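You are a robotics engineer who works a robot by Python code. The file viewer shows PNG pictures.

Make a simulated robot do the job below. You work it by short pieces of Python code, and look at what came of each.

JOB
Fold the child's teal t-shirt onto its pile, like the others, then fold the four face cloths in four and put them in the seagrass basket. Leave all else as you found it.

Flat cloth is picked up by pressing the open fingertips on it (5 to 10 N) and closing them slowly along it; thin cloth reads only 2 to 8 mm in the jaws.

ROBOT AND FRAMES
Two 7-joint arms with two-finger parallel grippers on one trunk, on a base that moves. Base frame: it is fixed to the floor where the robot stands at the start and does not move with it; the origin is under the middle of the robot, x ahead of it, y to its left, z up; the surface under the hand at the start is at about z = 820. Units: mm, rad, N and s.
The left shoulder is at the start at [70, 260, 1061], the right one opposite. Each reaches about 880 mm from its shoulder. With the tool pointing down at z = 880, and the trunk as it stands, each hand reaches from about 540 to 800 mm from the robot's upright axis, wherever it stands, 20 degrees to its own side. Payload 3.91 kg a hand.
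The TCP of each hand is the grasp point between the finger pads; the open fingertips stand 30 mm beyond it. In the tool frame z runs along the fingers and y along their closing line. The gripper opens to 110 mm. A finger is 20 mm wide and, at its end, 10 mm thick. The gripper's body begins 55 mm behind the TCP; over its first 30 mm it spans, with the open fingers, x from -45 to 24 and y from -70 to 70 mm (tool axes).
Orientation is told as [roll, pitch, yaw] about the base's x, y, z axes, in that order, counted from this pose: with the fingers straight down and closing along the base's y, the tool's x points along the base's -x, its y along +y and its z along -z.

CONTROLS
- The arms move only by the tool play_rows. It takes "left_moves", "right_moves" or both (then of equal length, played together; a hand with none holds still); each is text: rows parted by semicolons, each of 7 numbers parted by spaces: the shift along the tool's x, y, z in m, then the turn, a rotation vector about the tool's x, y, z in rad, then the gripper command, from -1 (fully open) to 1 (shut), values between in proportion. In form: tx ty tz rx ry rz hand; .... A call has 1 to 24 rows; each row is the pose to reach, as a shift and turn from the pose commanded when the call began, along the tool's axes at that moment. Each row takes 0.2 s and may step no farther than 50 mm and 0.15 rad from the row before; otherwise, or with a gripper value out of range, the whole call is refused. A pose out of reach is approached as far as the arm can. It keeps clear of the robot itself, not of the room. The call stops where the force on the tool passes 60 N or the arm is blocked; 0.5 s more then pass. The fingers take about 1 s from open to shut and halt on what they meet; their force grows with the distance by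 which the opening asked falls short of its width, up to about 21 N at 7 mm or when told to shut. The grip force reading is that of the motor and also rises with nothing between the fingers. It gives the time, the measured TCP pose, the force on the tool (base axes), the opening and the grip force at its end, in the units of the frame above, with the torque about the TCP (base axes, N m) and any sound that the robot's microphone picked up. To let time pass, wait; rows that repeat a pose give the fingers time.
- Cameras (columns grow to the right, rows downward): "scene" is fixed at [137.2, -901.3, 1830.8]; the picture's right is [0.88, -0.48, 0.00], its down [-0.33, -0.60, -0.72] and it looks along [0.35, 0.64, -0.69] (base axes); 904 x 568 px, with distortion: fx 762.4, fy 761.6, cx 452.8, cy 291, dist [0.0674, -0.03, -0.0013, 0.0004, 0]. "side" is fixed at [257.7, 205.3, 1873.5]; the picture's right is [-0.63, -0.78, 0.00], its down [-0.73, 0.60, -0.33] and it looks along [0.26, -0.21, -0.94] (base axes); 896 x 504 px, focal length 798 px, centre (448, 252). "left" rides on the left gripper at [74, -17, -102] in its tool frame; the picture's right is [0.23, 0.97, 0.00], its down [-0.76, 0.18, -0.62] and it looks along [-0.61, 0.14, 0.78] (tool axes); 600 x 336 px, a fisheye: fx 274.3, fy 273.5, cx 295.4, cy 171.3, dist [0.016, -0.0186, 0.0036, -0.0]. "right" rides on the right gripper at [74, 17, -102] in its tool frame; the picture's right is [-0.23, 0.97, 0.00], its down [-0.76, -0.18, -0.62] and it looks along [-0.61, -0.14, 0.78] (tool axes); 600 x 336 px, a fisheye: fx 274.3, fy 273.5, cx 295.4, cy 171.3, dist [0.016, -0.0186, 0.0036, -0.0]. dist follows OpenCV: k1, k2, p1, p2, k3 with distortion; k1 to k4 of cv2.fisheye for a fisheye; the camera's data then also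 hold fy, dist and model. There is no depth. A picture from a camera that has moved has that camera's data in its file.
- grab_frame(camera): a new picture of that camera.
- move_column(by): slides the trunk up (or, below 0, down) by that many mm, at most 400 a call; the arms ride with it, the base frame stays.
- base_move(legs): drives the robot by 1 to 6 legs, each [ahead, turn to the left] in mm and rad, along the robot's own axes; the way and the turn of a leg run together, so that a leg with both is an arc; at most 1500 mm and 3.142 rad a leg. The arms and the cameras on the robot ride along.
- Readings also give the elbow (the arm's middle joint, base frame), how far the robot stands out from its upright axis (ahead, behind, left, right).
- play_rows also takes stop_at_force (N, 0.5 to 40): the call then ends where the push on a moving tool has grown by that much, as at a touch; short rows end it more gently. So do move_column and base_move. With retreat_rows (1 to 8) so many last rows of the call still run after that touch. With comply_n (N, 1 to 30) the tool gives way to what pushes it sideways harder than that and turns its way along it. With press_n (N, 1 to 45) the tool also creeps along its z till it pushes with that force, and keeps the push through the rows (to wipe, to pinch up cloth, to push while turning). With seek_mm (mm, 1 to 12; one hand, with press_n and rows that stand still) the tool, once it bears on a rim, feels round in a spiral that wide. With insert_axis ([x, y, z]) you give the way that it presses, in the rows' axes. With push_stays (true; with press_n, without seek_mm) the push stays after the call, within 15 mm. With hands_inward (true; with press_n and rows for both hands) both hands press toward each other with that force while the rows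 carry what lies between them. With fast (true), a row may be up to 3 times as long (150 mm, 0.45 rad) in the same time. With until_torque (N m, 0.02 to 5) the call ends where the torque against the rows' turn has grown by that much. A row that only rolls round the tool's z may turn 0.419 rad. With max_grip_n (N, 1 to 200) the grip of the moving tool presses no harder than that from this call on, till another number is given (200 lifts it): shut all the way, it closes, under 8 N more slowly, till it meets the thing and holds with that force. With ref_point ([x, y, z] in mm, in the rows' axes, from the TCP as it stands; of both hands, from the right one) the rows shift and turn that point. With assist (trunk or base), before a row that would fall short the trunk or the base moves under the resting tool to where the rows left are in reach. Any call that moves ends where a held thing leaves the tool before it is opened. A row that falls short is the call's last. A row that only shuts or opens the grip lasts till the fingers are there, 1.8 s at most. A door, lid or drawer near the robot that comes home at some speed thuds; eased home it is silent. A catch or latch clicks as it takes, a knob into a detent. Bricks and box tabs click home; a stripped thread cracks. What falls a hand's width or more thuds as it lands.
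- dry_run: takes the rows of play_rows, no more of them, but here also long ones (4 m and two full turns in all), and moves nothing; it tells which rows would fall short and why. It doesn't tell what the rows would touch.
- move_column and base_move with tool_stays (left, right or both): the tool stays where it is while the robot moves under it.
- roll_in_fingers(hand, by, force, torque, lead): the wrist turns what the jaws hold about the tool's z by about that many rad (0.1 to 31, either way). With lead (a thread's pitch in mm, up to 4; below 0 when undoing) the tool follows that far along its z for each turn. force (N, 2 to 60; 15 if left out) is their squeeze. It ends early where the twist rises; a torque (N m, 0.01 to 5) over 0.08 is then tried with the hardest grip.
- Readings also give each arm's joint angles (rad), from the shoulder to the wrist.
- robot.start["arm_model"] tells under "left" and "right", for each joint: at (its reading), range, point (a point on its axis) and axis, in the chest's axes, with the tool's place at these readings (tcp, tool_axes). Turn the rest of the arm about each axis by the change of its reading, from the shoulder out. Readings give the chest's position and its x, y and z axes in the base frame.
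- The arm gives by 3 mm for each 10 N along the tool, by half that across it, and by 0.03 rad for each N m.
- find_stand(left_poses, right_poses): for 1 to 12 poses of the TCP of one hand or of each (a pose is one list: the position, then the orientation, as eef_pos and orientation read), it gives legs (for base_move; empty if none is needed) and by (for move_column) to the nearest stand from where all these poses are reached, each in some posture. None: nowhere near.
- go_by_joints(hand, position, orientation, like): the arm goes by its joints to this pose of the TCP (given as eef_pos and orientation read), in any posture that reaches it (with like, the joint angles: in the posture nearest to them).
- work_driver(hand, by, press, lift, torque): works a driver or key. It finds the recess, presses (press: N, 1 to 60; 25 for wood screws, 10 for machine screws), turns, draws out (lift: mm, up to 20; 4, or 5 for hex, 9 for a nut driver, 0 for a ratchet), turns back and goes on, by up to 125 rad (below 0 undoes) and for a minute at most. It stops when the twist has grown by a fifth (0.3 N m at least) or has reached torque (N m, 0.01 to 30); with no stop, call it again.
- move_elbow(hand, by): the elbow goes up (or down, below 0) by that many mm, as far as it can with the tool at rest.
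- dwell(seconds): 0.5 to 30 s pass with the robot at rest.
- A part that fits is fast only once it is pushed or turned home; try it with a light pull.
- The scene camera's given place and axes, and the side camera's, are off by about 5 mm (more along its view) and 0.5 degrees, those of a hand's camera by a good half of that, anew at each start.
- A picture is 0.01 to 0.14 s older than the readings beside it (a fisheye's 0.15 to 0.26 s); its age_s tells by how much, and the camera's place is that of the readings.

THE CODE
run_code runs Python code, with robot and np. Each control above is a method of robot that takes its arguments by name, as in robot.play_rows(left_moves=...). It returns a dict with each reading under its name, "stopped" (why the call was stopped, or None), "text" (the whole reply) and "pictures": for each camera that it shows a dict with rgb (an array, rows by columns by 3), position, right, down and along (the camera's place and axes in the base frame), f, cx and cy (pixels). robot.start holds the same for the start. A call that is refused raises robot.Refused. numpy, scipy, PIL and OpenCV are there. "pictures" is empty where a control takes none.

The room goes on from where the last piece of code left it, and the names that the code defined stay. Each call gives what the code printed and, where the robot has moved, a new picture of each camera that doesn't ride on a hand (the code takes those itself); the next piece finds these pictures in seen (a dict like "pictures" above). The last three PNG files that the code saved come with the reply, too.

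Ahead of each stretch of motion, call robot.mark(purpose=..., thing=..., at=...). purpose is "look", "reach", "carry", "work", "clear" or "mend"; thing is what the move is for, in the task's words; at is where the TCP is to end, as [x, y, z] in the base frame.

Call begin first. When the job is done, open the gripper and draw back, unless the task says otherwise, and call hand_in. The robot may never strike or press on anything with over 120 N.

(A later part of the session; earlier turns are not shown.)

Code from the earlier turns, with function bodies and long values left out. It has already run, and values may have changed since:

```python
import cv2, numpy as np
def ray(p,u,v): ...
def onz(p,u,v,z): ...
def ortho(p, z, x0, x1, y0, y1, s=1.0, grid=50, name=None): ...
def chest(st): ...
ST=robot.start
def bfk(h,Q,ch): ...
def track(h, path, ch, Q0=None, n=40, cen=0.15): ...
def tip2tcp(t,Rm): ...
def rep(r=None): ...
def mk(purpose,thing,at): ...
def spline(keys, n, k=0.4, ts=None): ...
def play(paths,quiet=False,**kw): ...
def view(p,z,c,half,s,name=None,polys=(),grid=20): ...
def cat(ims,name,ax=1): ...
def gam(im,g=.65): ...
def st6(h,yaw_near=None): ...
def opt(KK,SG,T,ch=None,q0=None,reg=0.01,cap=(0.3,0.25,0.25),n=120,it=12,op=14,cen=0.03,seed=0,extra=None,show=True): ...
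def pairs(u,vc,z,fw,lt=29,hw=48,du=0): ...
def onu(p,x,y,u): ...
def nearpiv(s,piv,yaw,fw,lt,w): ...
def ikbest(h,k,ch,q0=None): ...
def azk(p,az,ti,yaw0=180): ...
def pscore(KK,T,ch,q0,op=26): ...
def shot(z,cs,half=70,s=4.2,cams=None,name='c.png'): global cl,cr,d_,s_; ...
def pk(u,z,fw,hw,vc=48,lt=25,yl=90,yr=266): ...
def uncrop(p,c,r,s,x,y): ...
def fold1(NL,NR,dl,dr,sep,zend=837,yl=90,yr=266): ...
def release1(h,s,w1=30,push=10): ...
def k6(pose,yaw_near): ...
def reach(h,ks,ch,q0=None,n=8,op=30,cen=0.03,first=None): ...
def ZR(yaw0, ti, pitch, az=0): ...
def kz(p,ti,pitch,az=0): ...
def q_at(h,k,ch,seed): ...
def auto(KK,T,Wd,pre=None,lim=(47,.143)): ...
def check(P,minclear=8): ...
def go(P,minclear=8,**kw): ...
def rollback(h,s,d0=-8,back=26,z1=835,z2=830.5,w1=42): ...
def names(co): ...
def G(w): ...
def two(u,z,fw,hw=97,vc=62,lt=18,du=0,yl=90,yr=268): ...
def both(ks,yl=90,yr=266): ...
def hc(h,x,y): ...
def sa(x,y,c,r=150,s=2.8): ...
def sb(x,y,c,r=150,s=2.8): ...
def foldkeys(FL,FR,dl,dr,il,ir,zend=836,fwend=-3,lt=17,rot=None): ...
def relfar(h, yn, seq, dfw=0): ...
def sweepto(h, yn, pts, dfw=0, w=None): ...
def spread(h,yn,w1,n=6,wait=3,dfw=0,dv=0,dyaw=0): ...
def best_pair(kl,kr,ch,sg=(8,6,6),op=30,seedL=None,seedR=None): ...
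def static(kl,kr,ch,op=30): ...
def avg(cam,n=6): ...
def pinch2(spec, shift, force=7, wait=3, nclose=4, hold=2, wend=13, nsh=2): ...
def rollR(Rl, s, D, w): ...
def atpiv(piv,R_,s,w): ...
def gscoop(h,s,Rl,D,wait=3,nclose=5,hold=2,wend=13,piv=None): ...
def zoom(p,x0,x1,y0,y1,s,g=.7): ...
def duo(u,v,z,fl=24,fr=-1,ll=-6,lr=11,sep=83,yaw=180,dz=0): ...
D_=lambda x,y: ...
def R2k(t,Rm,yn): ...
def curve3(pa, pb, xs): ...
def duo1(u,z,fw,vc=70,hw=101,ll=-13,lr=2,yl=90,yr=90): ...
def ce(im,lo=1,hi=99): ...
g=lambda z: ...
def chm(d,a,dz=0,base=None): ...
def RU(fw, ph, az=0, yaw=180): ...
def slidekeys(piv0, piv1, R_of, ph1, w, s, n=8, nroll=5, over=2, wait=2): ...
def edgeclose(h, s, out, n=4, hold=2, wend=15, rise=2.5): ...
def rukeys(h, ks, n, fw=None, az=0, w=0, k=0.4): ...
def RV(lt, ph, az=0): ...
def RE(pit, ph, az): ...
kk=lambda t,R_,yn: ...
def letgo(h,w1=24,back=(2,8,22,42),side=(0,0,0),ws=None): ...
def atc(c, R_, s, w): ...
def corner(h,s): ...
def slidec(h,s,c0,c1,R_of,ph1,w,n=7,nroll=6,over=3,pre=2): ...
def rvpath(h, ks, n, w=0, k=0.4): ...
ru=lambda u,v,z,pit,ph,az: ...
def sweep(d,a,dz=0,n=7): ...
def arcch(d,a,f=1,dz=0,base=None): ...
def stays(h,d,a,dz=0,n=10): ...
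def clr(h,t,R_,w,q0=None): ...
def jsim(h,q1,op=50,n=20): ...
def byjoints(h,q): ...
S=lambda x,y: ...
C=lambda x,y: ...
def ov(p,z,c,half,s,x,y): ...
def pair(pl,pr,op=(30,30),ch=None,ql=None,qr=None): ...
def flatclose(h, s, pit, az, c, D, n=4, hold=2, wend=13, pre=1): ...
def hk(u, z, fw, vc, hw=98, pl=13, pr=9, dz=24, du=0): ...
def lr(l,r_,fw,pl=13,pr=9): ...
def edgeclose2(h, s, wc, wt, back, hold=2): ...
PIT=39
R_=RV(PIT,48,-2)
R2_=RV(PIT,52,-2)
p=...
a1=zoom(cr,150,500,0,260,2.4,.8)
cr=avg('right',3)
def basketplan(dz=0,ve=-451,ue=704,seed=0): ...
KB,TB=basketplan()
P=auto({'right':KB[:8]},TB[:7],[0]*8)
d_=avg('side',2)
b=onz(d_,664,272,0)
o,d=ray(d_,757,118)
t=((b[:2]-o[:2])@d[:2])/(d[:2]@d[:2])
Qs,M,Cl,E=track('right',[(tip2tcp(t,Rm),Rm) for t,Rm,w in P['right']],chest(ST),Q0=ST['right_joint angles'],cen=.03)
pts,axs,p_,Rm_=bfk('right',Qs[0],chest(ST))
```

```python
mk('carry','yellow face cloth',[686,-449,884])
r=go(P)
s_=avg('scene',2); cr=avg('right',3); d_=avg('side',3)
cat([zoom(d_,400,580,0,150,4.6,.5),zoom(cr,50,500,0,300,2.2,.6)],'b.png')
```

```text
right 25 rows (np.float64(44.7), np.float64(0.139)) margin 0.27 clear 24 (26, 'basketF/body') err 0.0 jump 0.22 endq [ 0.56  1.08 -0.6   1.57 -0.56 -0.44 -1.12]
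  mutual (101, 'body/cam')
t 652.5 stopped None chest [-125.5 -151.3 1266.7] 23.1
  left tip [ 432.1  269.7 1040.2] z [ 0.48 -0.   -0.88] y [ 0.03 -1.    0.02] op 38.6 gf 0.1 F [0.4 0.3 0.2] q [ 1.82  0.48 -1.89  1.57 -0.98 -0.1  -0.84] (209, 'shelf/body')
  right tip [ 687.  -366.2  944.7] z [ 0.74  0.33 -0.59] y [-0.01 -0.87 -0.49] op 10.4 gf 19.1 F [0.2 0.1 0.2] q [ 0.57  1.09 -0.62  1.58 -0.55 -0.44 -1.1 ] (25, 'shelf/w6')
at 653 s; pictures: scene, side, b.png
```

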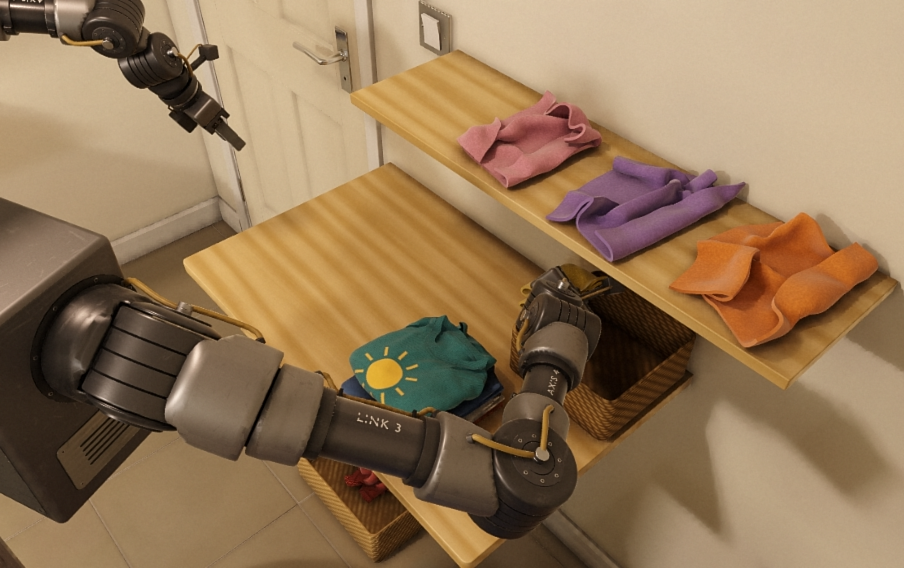

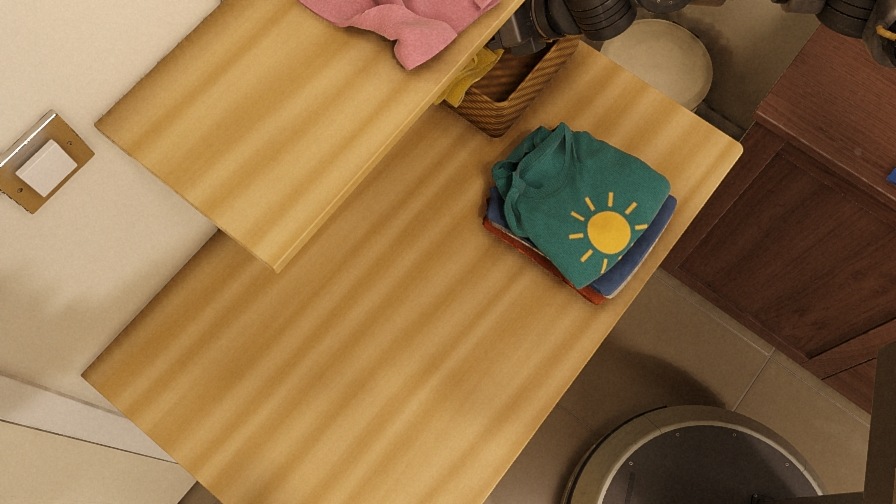

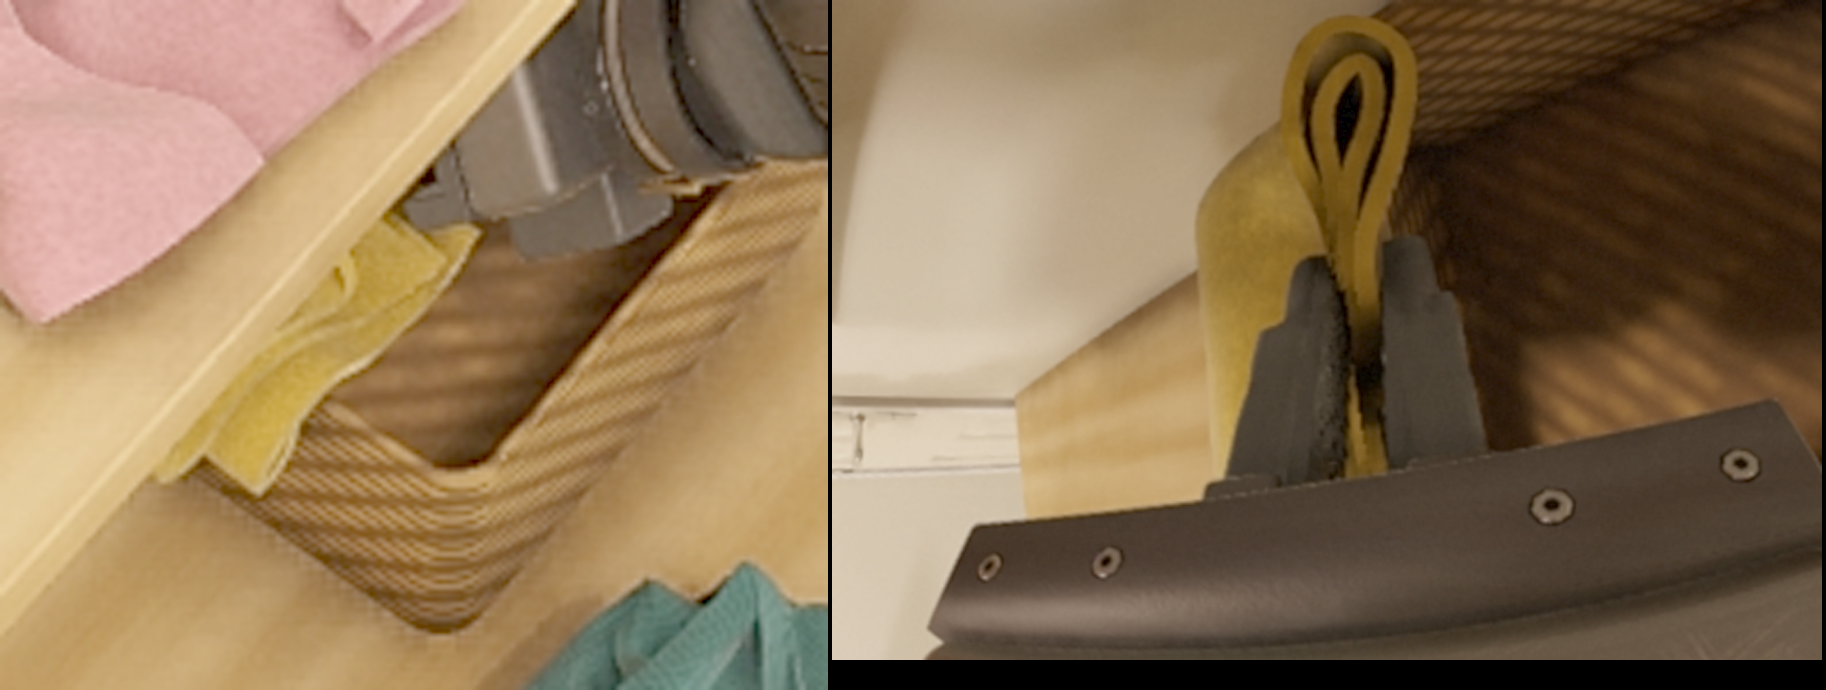

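```python
P=auto({'right':[st6('right',175)]+KB[8:]},TB[7:],[0]*5)
r=go(P)
s_=avg('scene',4); cr=avg('right',4); d_=avg('side',4)
cat([zoom(d_,400,580,0,150,4.6,.5),zoom(cr,50,500,0,300,2.2,.6)],'b.png')
cat([gam(view(cr,842,(690,-430),110,3.6),.55),zoom(s_,540,700,270,420,5,.5)],'a.png')
```

```text
right 8 rows (np.float64(21.7), np.float64(0.102)) margin 0.69 clear 7 (19, 'basketR/body') err 0.0 jump 0.09 endq [ 0.8   0.98 -0.84  1.24 -0.77 -0.67 -1.44]
  mutual (563, 'upper/upper')
t 655.1 stopped None chest [-125.8 -151.5 1266.7] 23.1
  left tip [ 432.1  269.5 1040.3] z [ 0.48 -0.   -0.88] y [ 0.03 -1.    0.02] op 38.6 gf 0.1 F [0.6 0.5 0.2] q [ 1.82  0.48 -1.89  1.57 -0.98 -0.1  -0.84] (209, 'shelf/body')
  right tip [ 705.1 -450.1  859.8] z [ 0.61 -0.06 -0.79] y [-0.02 -1.    0.06] op 10.3 gf 19.0 F [-0.2  0.   0.6] q [ 0.8   0.98 -0.84  1.24 -0.77 -0.67 -1.45] (19, 'basketR/body')
at 655 s; pictures: scene, side, b.png, a.png
```

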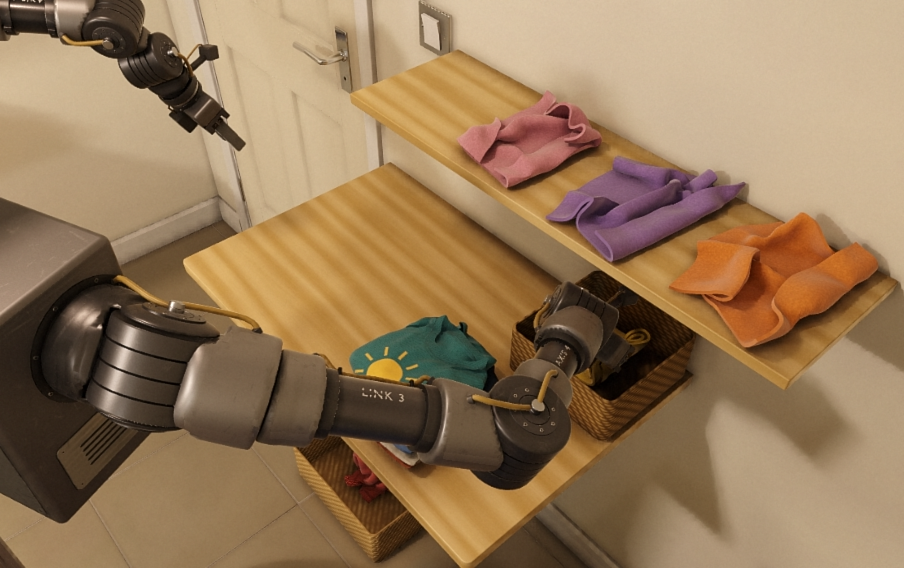

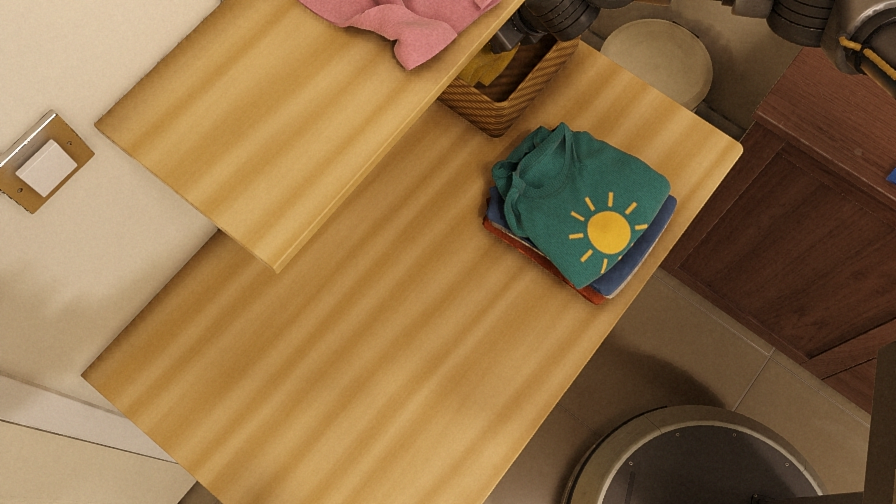

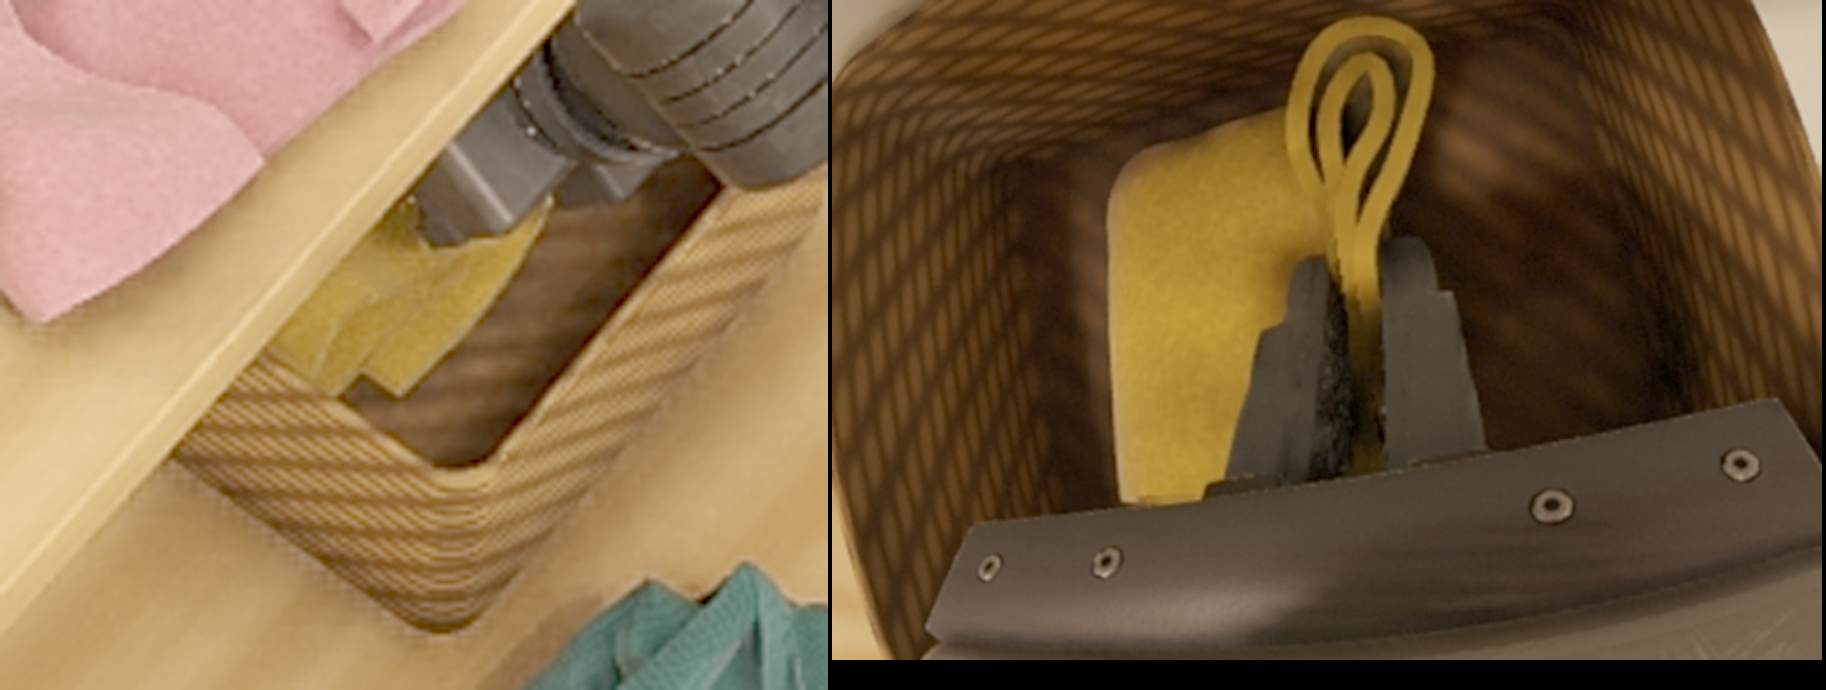

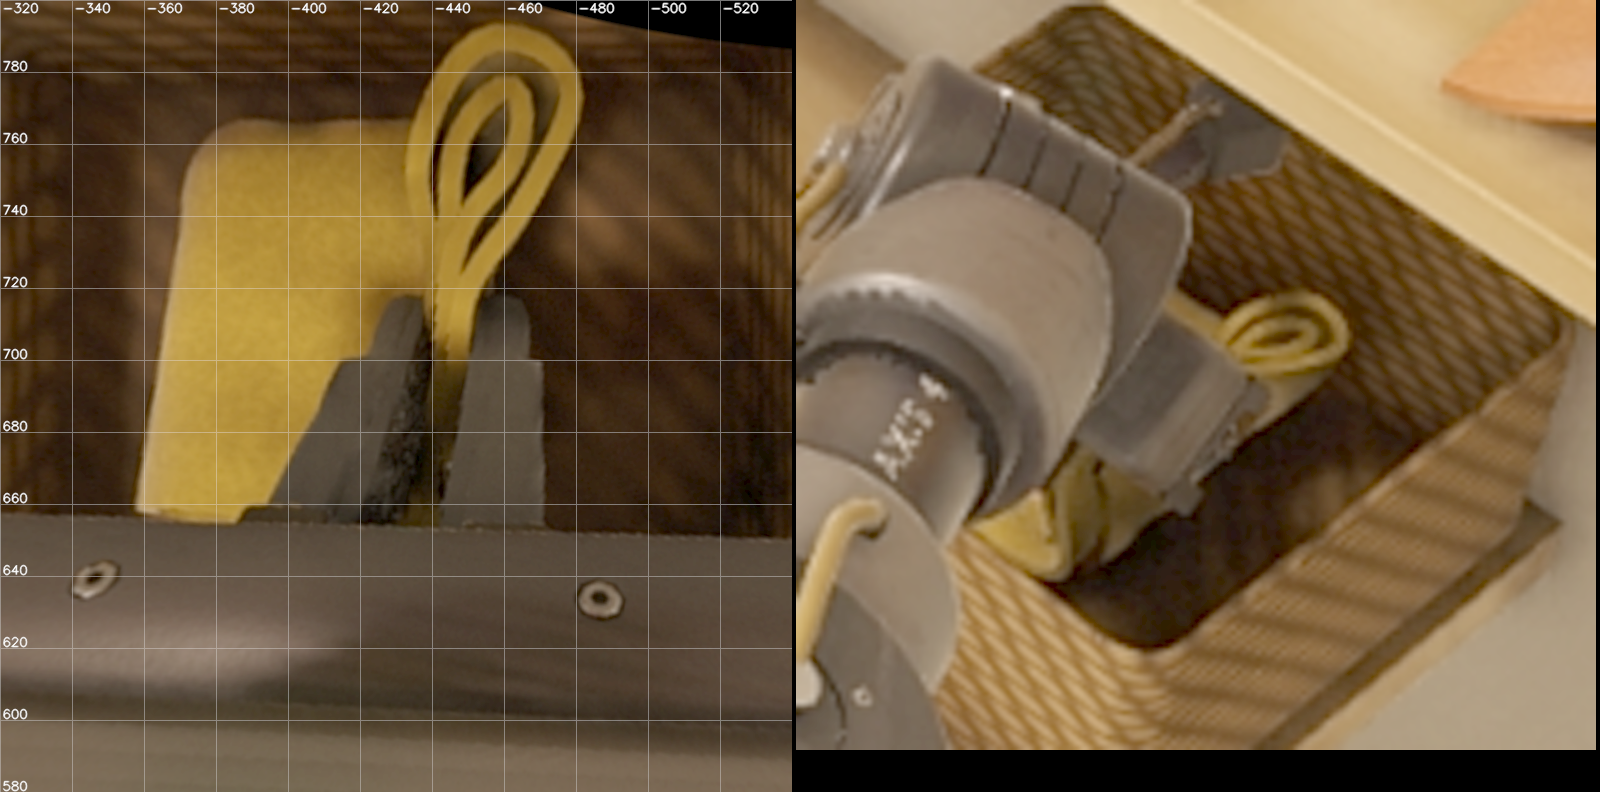

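```python
mk('clear','yellow face cloth',[625,-442,967])
k0=st6('right',180)
KK={'right':[k0,[704,-452,864,180,38,-4],[695,-453,884,180,41,-3],[677,-450,920,179,50,2],[650,-440,950,178,56,6]]}
P=auto(KK,[2,2,2,2],[12,36,46,46,46])
r=go(P)
s_=avg('scene',6); cr=avg('right',6); d_=avg('side',4)
cat([zoom(d_,400,580,0,150,4.6,.5),zoom(cr,50,500,0,300,2.2,.6)],'b.png')
cat([gam(view(cr,842,(690,-430),110,3.6),.55),zoom(s_,540,700,270,420,5,.5)],'a.png')
```

```text
right 8 rows (np.float64(21.1), np.float64(0.094)) margin 0.69 clear 3 (16, 'basketF/body') err 0.0 jump 0.14 endq [ 0.52  1.28 -0.81  1.8  -0.33 -0.76 -1.33]
  mutual (563, 'upper/upper')
t 657.2 stopped None chest [-125.8 -151.3 1266.7] 23.1
  left tip [ 431.9  269.7 1040.2] z [ 0.48 -0.   -0.88] y [ 0.03 -1.    0.02] op 38.6 gf 0.0 F [0.3 0.4 0.1] q [ 1.82  0.48 -1.89  1.57 -0.98 -0.1  -0.84] (210, 'shelf/body')
  right tip [ 648.7 -439.9  950.1] z [ 0.83  0.05 -0.56] y [ 0.01 -1.   -0.09] op 45.8 gf 0.0 F [ 0.2 -0.2  0.4] q [ 0.52  1.28 -0.81  1.81 -0.32 -0.76 -1.33] (41, 'shelf/cam')
at 657 s; pictures: scene, side, b.png, a.png
```

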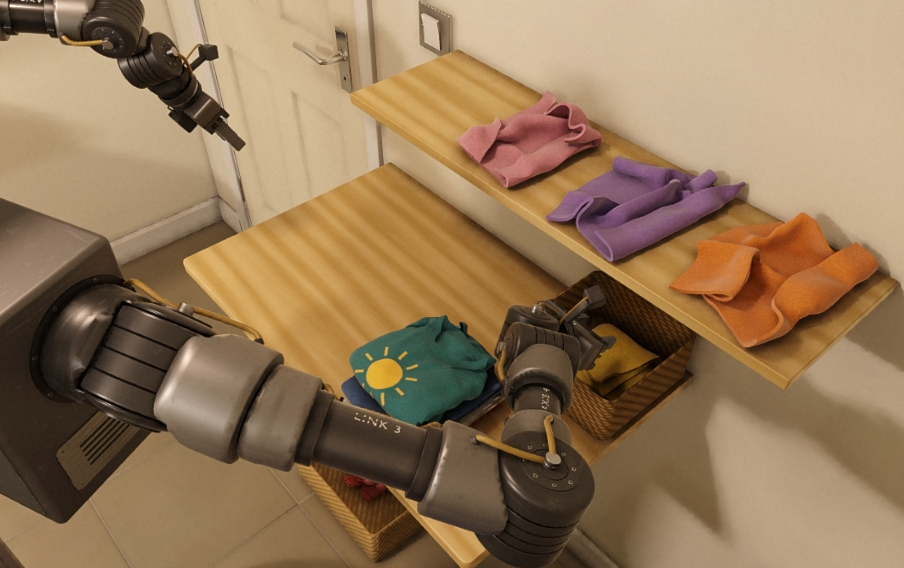

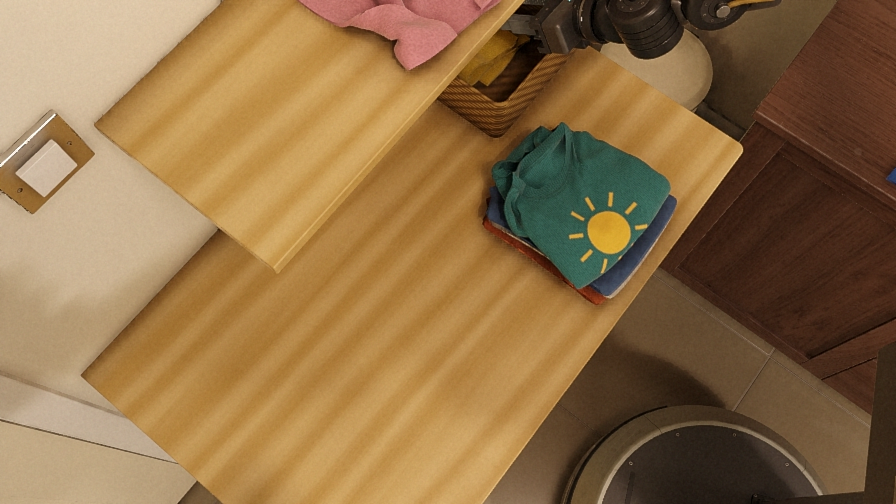

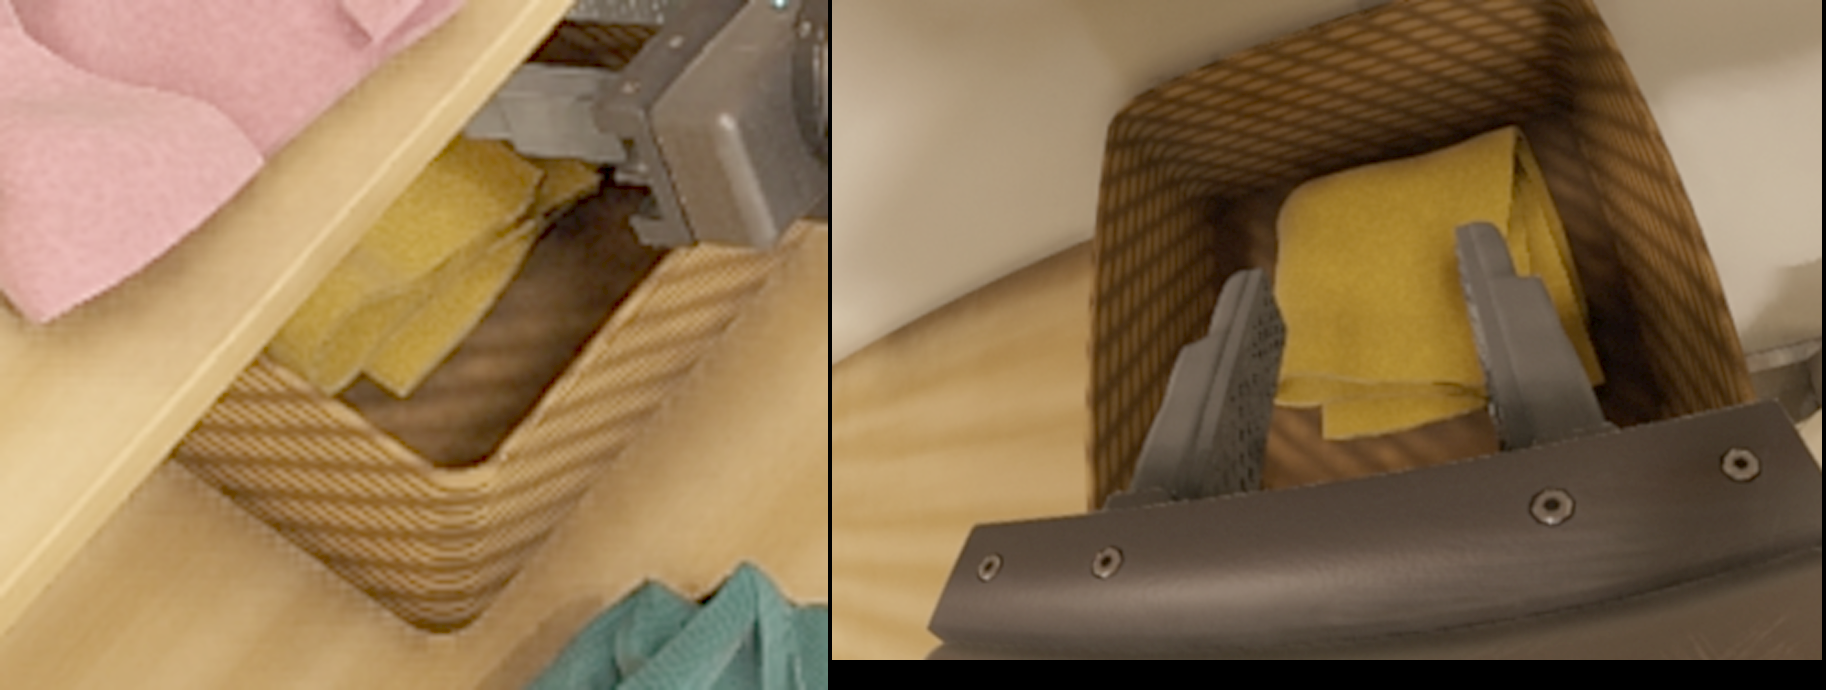

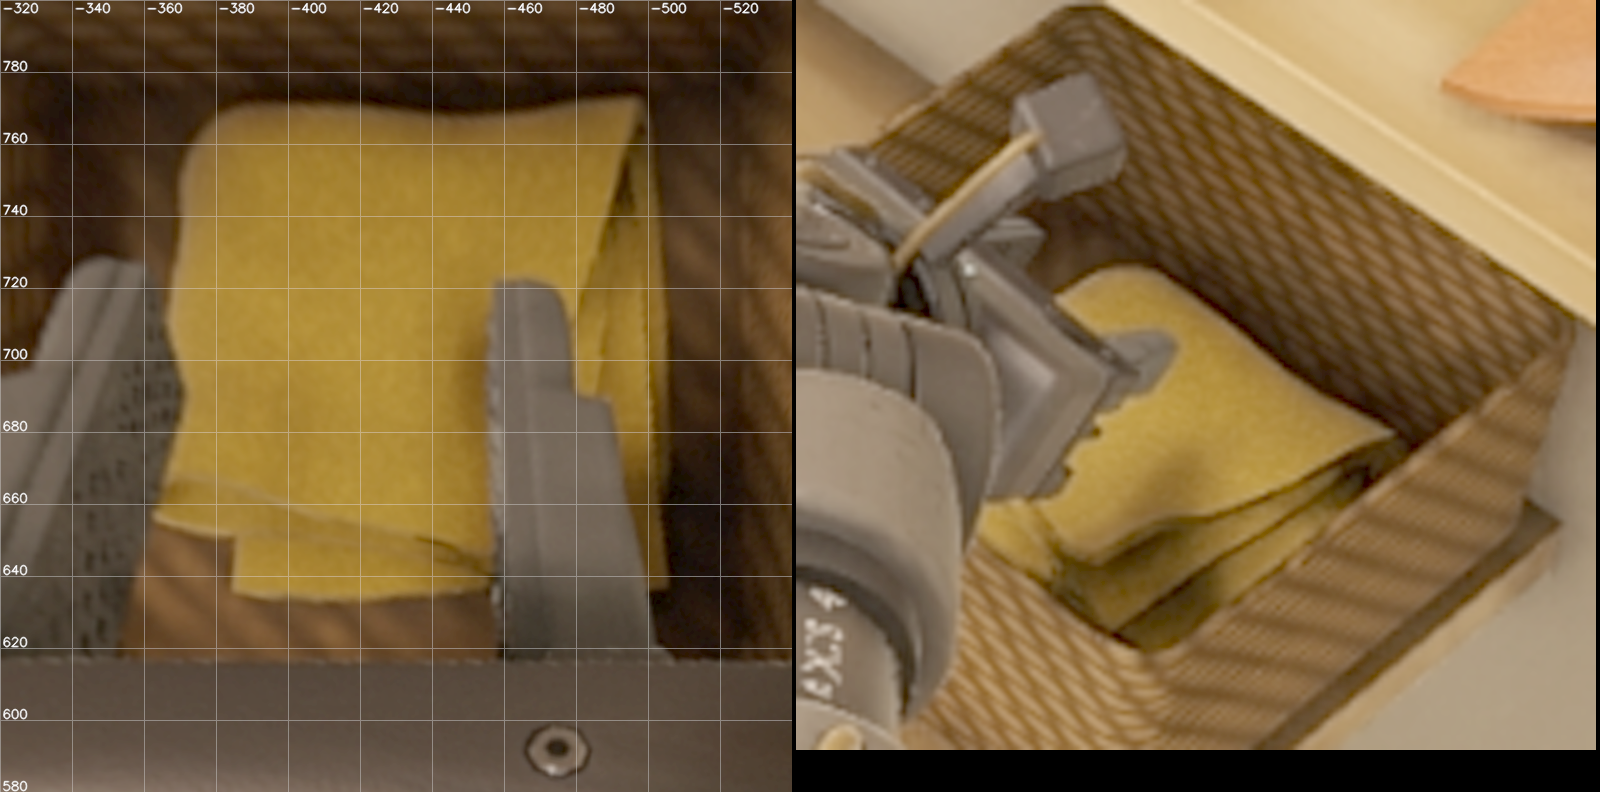

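```python
s_=avg('scene',12); d_=avg('side',12)
cat([zoom(s_,450,610,80,200,6,.9),zoom(d_,290,510,0,80,4,.9)],'a.png')
cat([view(s_,1190,(680,-230),130,3.2),view(d_,1190,(680,-230),130,3.2)],'b.png')
```

```text
at 657 s; pictures: a.png, b.png
```

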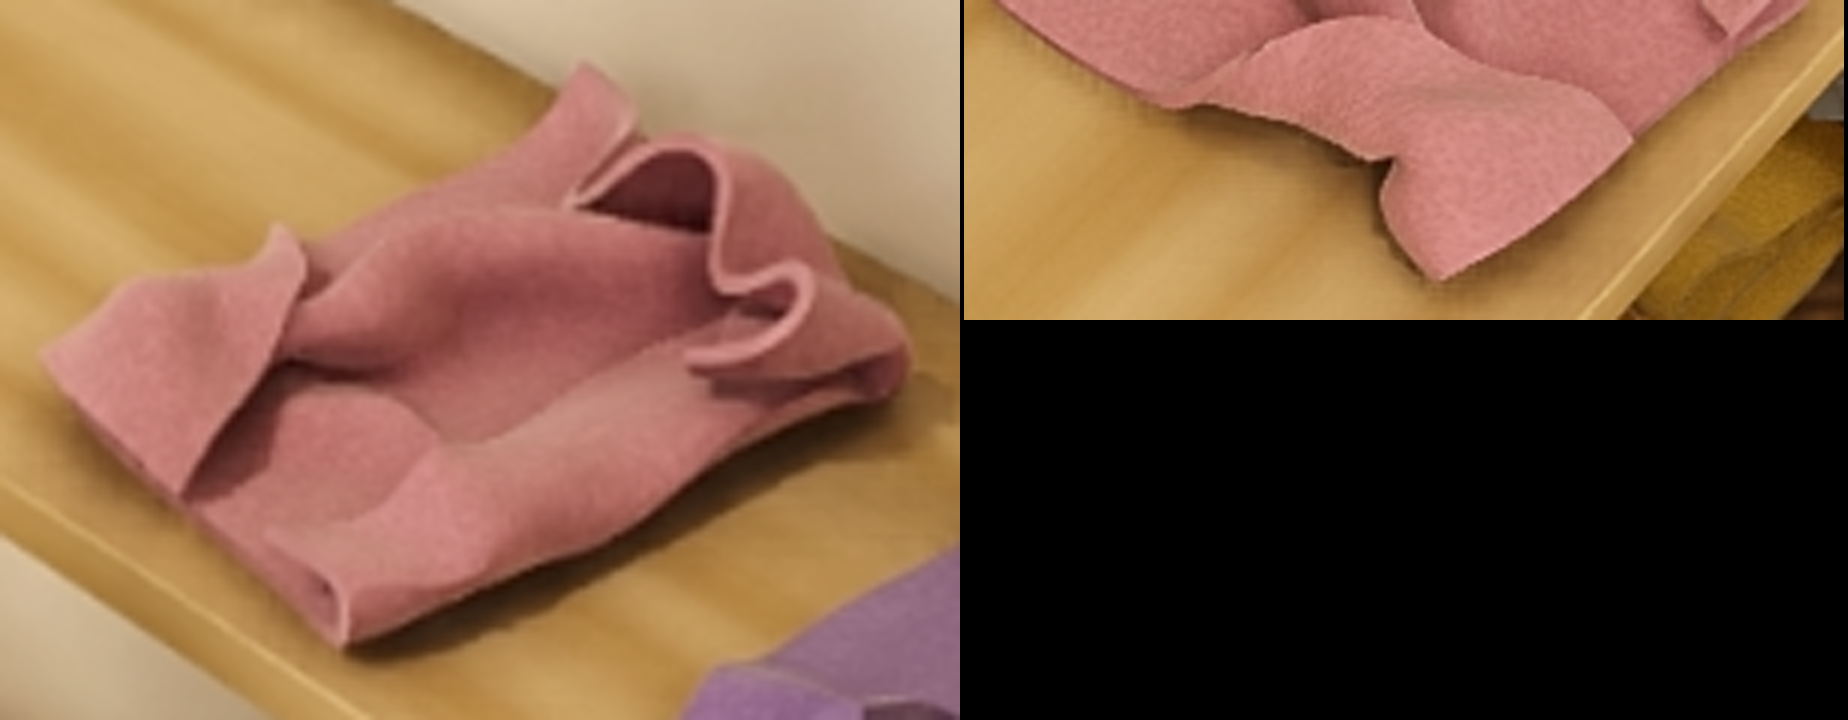

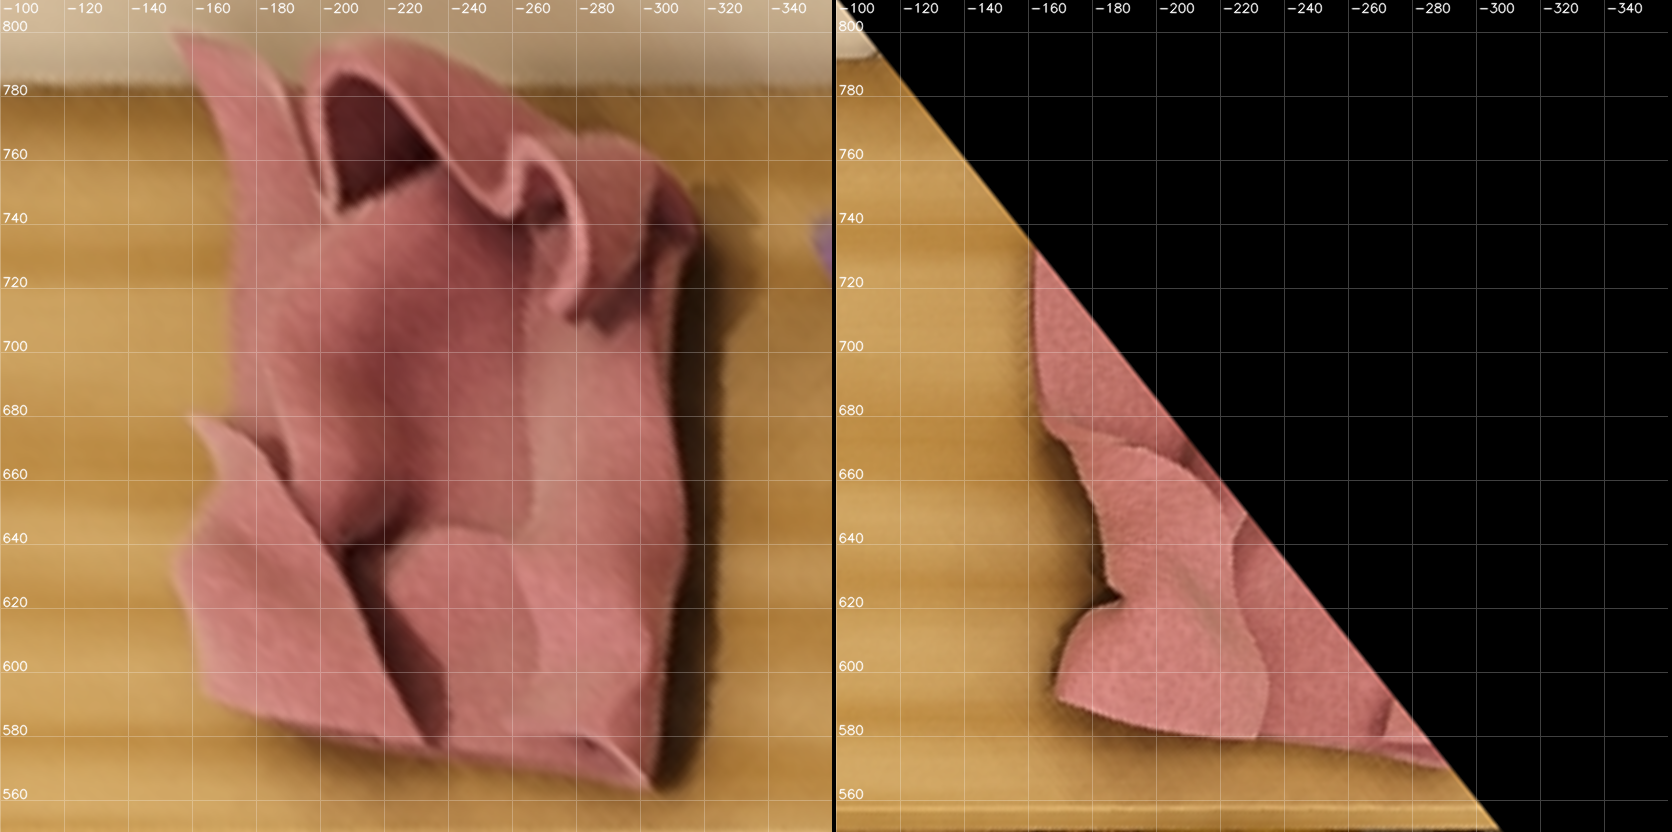

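```python
QL=np.array([1.8,0.45,-1.9,1.5,-1.0,-0.1,-0.8]); QR=np.array([1.85,0.45,-2.1,1.8,-0.9,-0.3,0.0])
def seq(h,poses,ch,q0,op=30,n=8):
    # poses: (tip,R); the first is settled from the seed q0
    t,Rm=poses[0]; q=track(h,[(tip2tcp(np.array(t,float),Rm),Rm)]*6,ch,Q0=q0,cen=.08)[0][0,-1]; out=[]; qs=[]; prev=poses[0]
    for ps in poses:
        p=spline([(np.array(prev[0],float),prev[1],op),(np.array(ps[0],float)+1e-3,ps[1],op)],n,0)
        Qs,M,Cl,E=track(h,[(tip2tcp(a,b),b) for a,b,_ in p],ch,Q0=q,cen=.03); q=Qs[0,-1]; prev=ps
        out.append((round(float(M.min()),2),round(float(E.max())),int(Cl.min()))); qs.append(q)
    return out,qs
Lp=[([598,-226,1192],RU(36,0,0)),([585,-160,1255],RU(20,-25,30)),([520,-130,1300],RU(-25,-15,75)),([440,-130,1300],RU(-38,-10,90))]
Rp=[([598,-272,1192],RU(36,0,0)),([575,-300,1250],RU(20,22,-30)),([520,-325,1300],RU(-25,15,-75)),([440,-330,1300],RU(-38,10,-90))]
for hd in (-5,-15,-25):
  for d in (30,80):
    for z in (1340,1400):
        c=chm(d,hd-23.1,z-1266.7)
        a,ql=seq('left',Lp,c,QL); b,qr=seq('right',Rp,c,QR)
        print(hd,d,z,'L',[x[0] for x in a],min(x[2] for x in a),'R',[x[0] for x in b],min(x[2] for x in b))
print(np.round(ql,2),np.round(qr,2))
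print({k:ST[k] for k in ST if 'stand' in k or 'out' in k or 'column' in k})
```

```text
-5 30 1340 L [0.25, 0.26, 0.22, 0.25] 68 R [0.45, 0.36, 0.22, 0.24] 68
-5 30 1400 L [0.26, 0.27, 0.23, 0.27] 68 R [0.49, 0.39, 0.27, 0.29] 68
-5 80 1340 L [0.26, 0.29, 0.31, 0.36] 68 R [0.42, 0.38, 0.33, 0.34] 68
-5 80 1400 L [0.26, 0.28, 0.32, 0.36] 68 R [0.44, 0.4, 0.37, 0.39] 68
-15 30 1340 L [0.26, 0.29, 0.3, 0.35] 68 R [0.24, 0.26, 0.12, 0.12] 68
-15 30 1400 L [0.26, 0.29, 0.31, 0.37] 68 R [0.25, 0.27, 0.16, 0.17] 68
-15 80 1340 L [0.27, 0.31, 0.35, 0.25] 68 R [0.28, 0.31, 0.22, 0.24] 68
-15 80 1400 L [0.27, 0.3, 0.37, 0.19] 68 R [0.28, 0.31, 0.26, 0.27] 68
-25 30 1340 L [0.25, 0.28, 0.3, 0.28] 68 R [0.01, 0.01, 0.01, 0.12] 66
-25 30 1400 L [0.25, 0.28, 0.32, 0.22] 68 R [0.01, 0.01, 0.01, 0.11] 68
-25 80 1340 L [0.25, 0.28, 0.32, 0.12] 68 R [0.03, 0.05, 0.09, 0.09] 68
-25 80 1400 L [0.25, 0.28, 0.35, 0.05] 68 R [0.03, 0.06, 0.09, 0.11] 68
[[ 2.09  0.3  -2.24  1.95 -1.19 -0.29  0.43]
 [ 2.26  0.68 -2.16  2.13 -1.13 -0.18  0.84]
 [ 2.35  1.04 -2.04  2.12 -1.03  0.32  1.31]
 [ 2.38  1.23 -1.97  2.46 -0.94  0.19  1.77]] [[ 1.81 -0.36 -1.85  1.07 -1.03 -0.17 -0.53]
 [ 1.83 -0.21 -1.6   1.1  -1.19 -0.04 -0.07]
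 [ 1.86 -0.12 -1.51  0.86 -1.37  0.54  0.37]
 [ 1.71  0.21 -1.3   1.53 -1.22  0.39  0.99]]
{"right joints allow a turn about the tool's z of": [6.283, -1.745], 'stands out': [700.0, 280.0, 490.0, 690.0]}
at 657 s; pictures: none, as the robot has not moved
```

```python
rep()
s_,d_=avg('scene'),avg('side') if False else avg('side')
cat([s_['rgb'],d_['rgb']],'a.png',0)
cat([gam(ortho(s_,1188,520,810,-760,-100,2.2),.8),gam(ortho(d_,1188,520,810,-760,-100,2.2),.8)],'b.png',0)
```

```text
t 657.2 stopped None chest [-125.8 -151.3 1266.7] 23.1
  left tip [ 431.9  269.7 1040.2] z [ 0.48 -0.   -0.88] y [ 0.03 -1.    0.02] op 38.6 gf 0.0 F [0.3 0.4 0.1] q [ 1.82  0.48 -1.89  1.57 -0.98 -0.1  -0.84] (210, 'shelf/body')
  right tip [ 648.7 -439.9  950.1] z [ 0.83  0.05 -0.56] y [ 0.01 -1.   -0.09] op 45.8 gf 0.0 F [ 0.2 -0.2  0.4] q [ 0.52  1.28 -0.81  1.81 -0.32 -0.76 -1.33] (41, 'shelf/cam')
at 657 s; pictures: a.png, b.png
```

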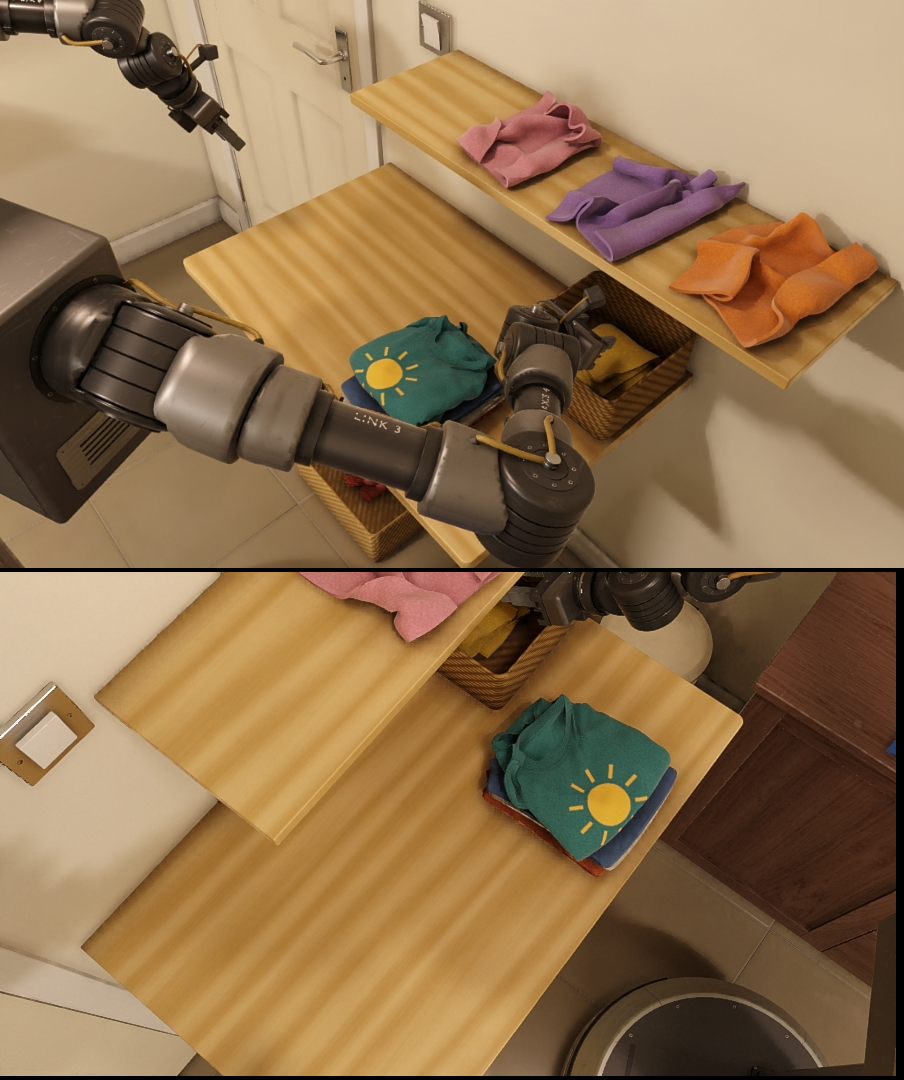

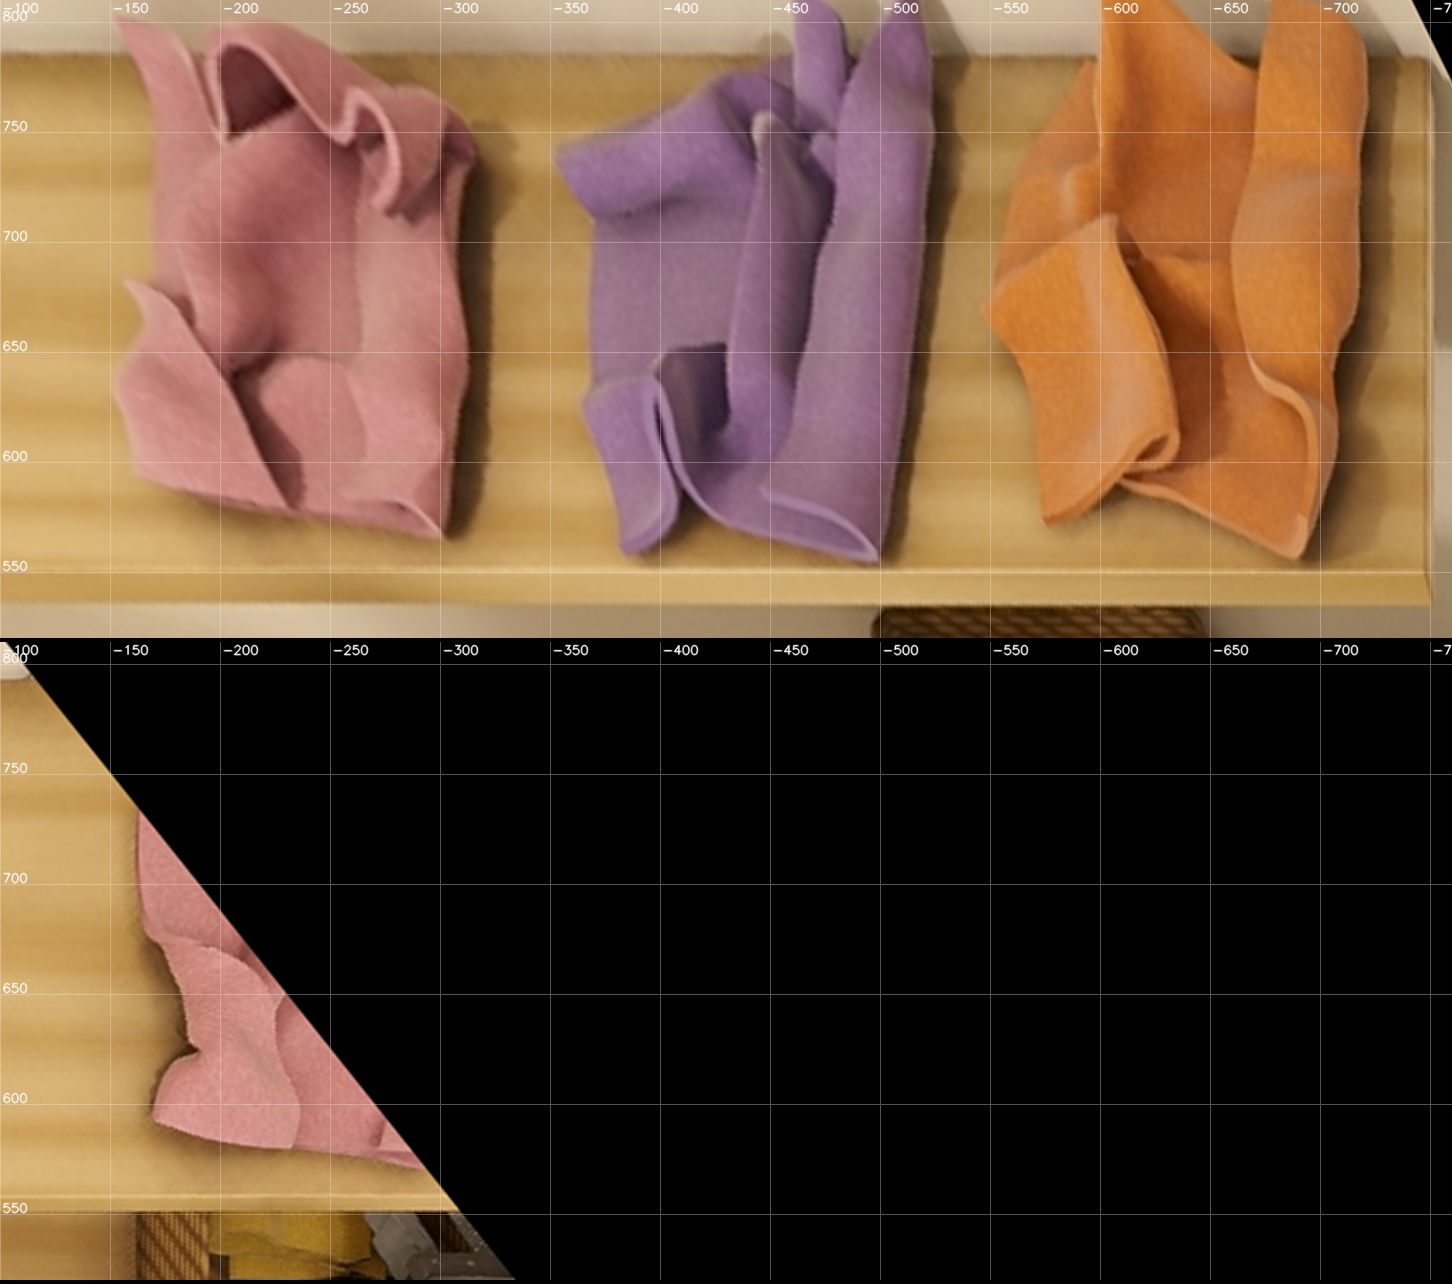

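```python
cat([zoom(s_,440,620,75,205,7),],'a.png')
cat([zoom(s_,535,895,140,360,4)],'b.png')
cat([zoom(d_,290,540,0,100,5)],'c.png')
```

```text
at 657 s; pictures: a.png, b.png, c.png
```

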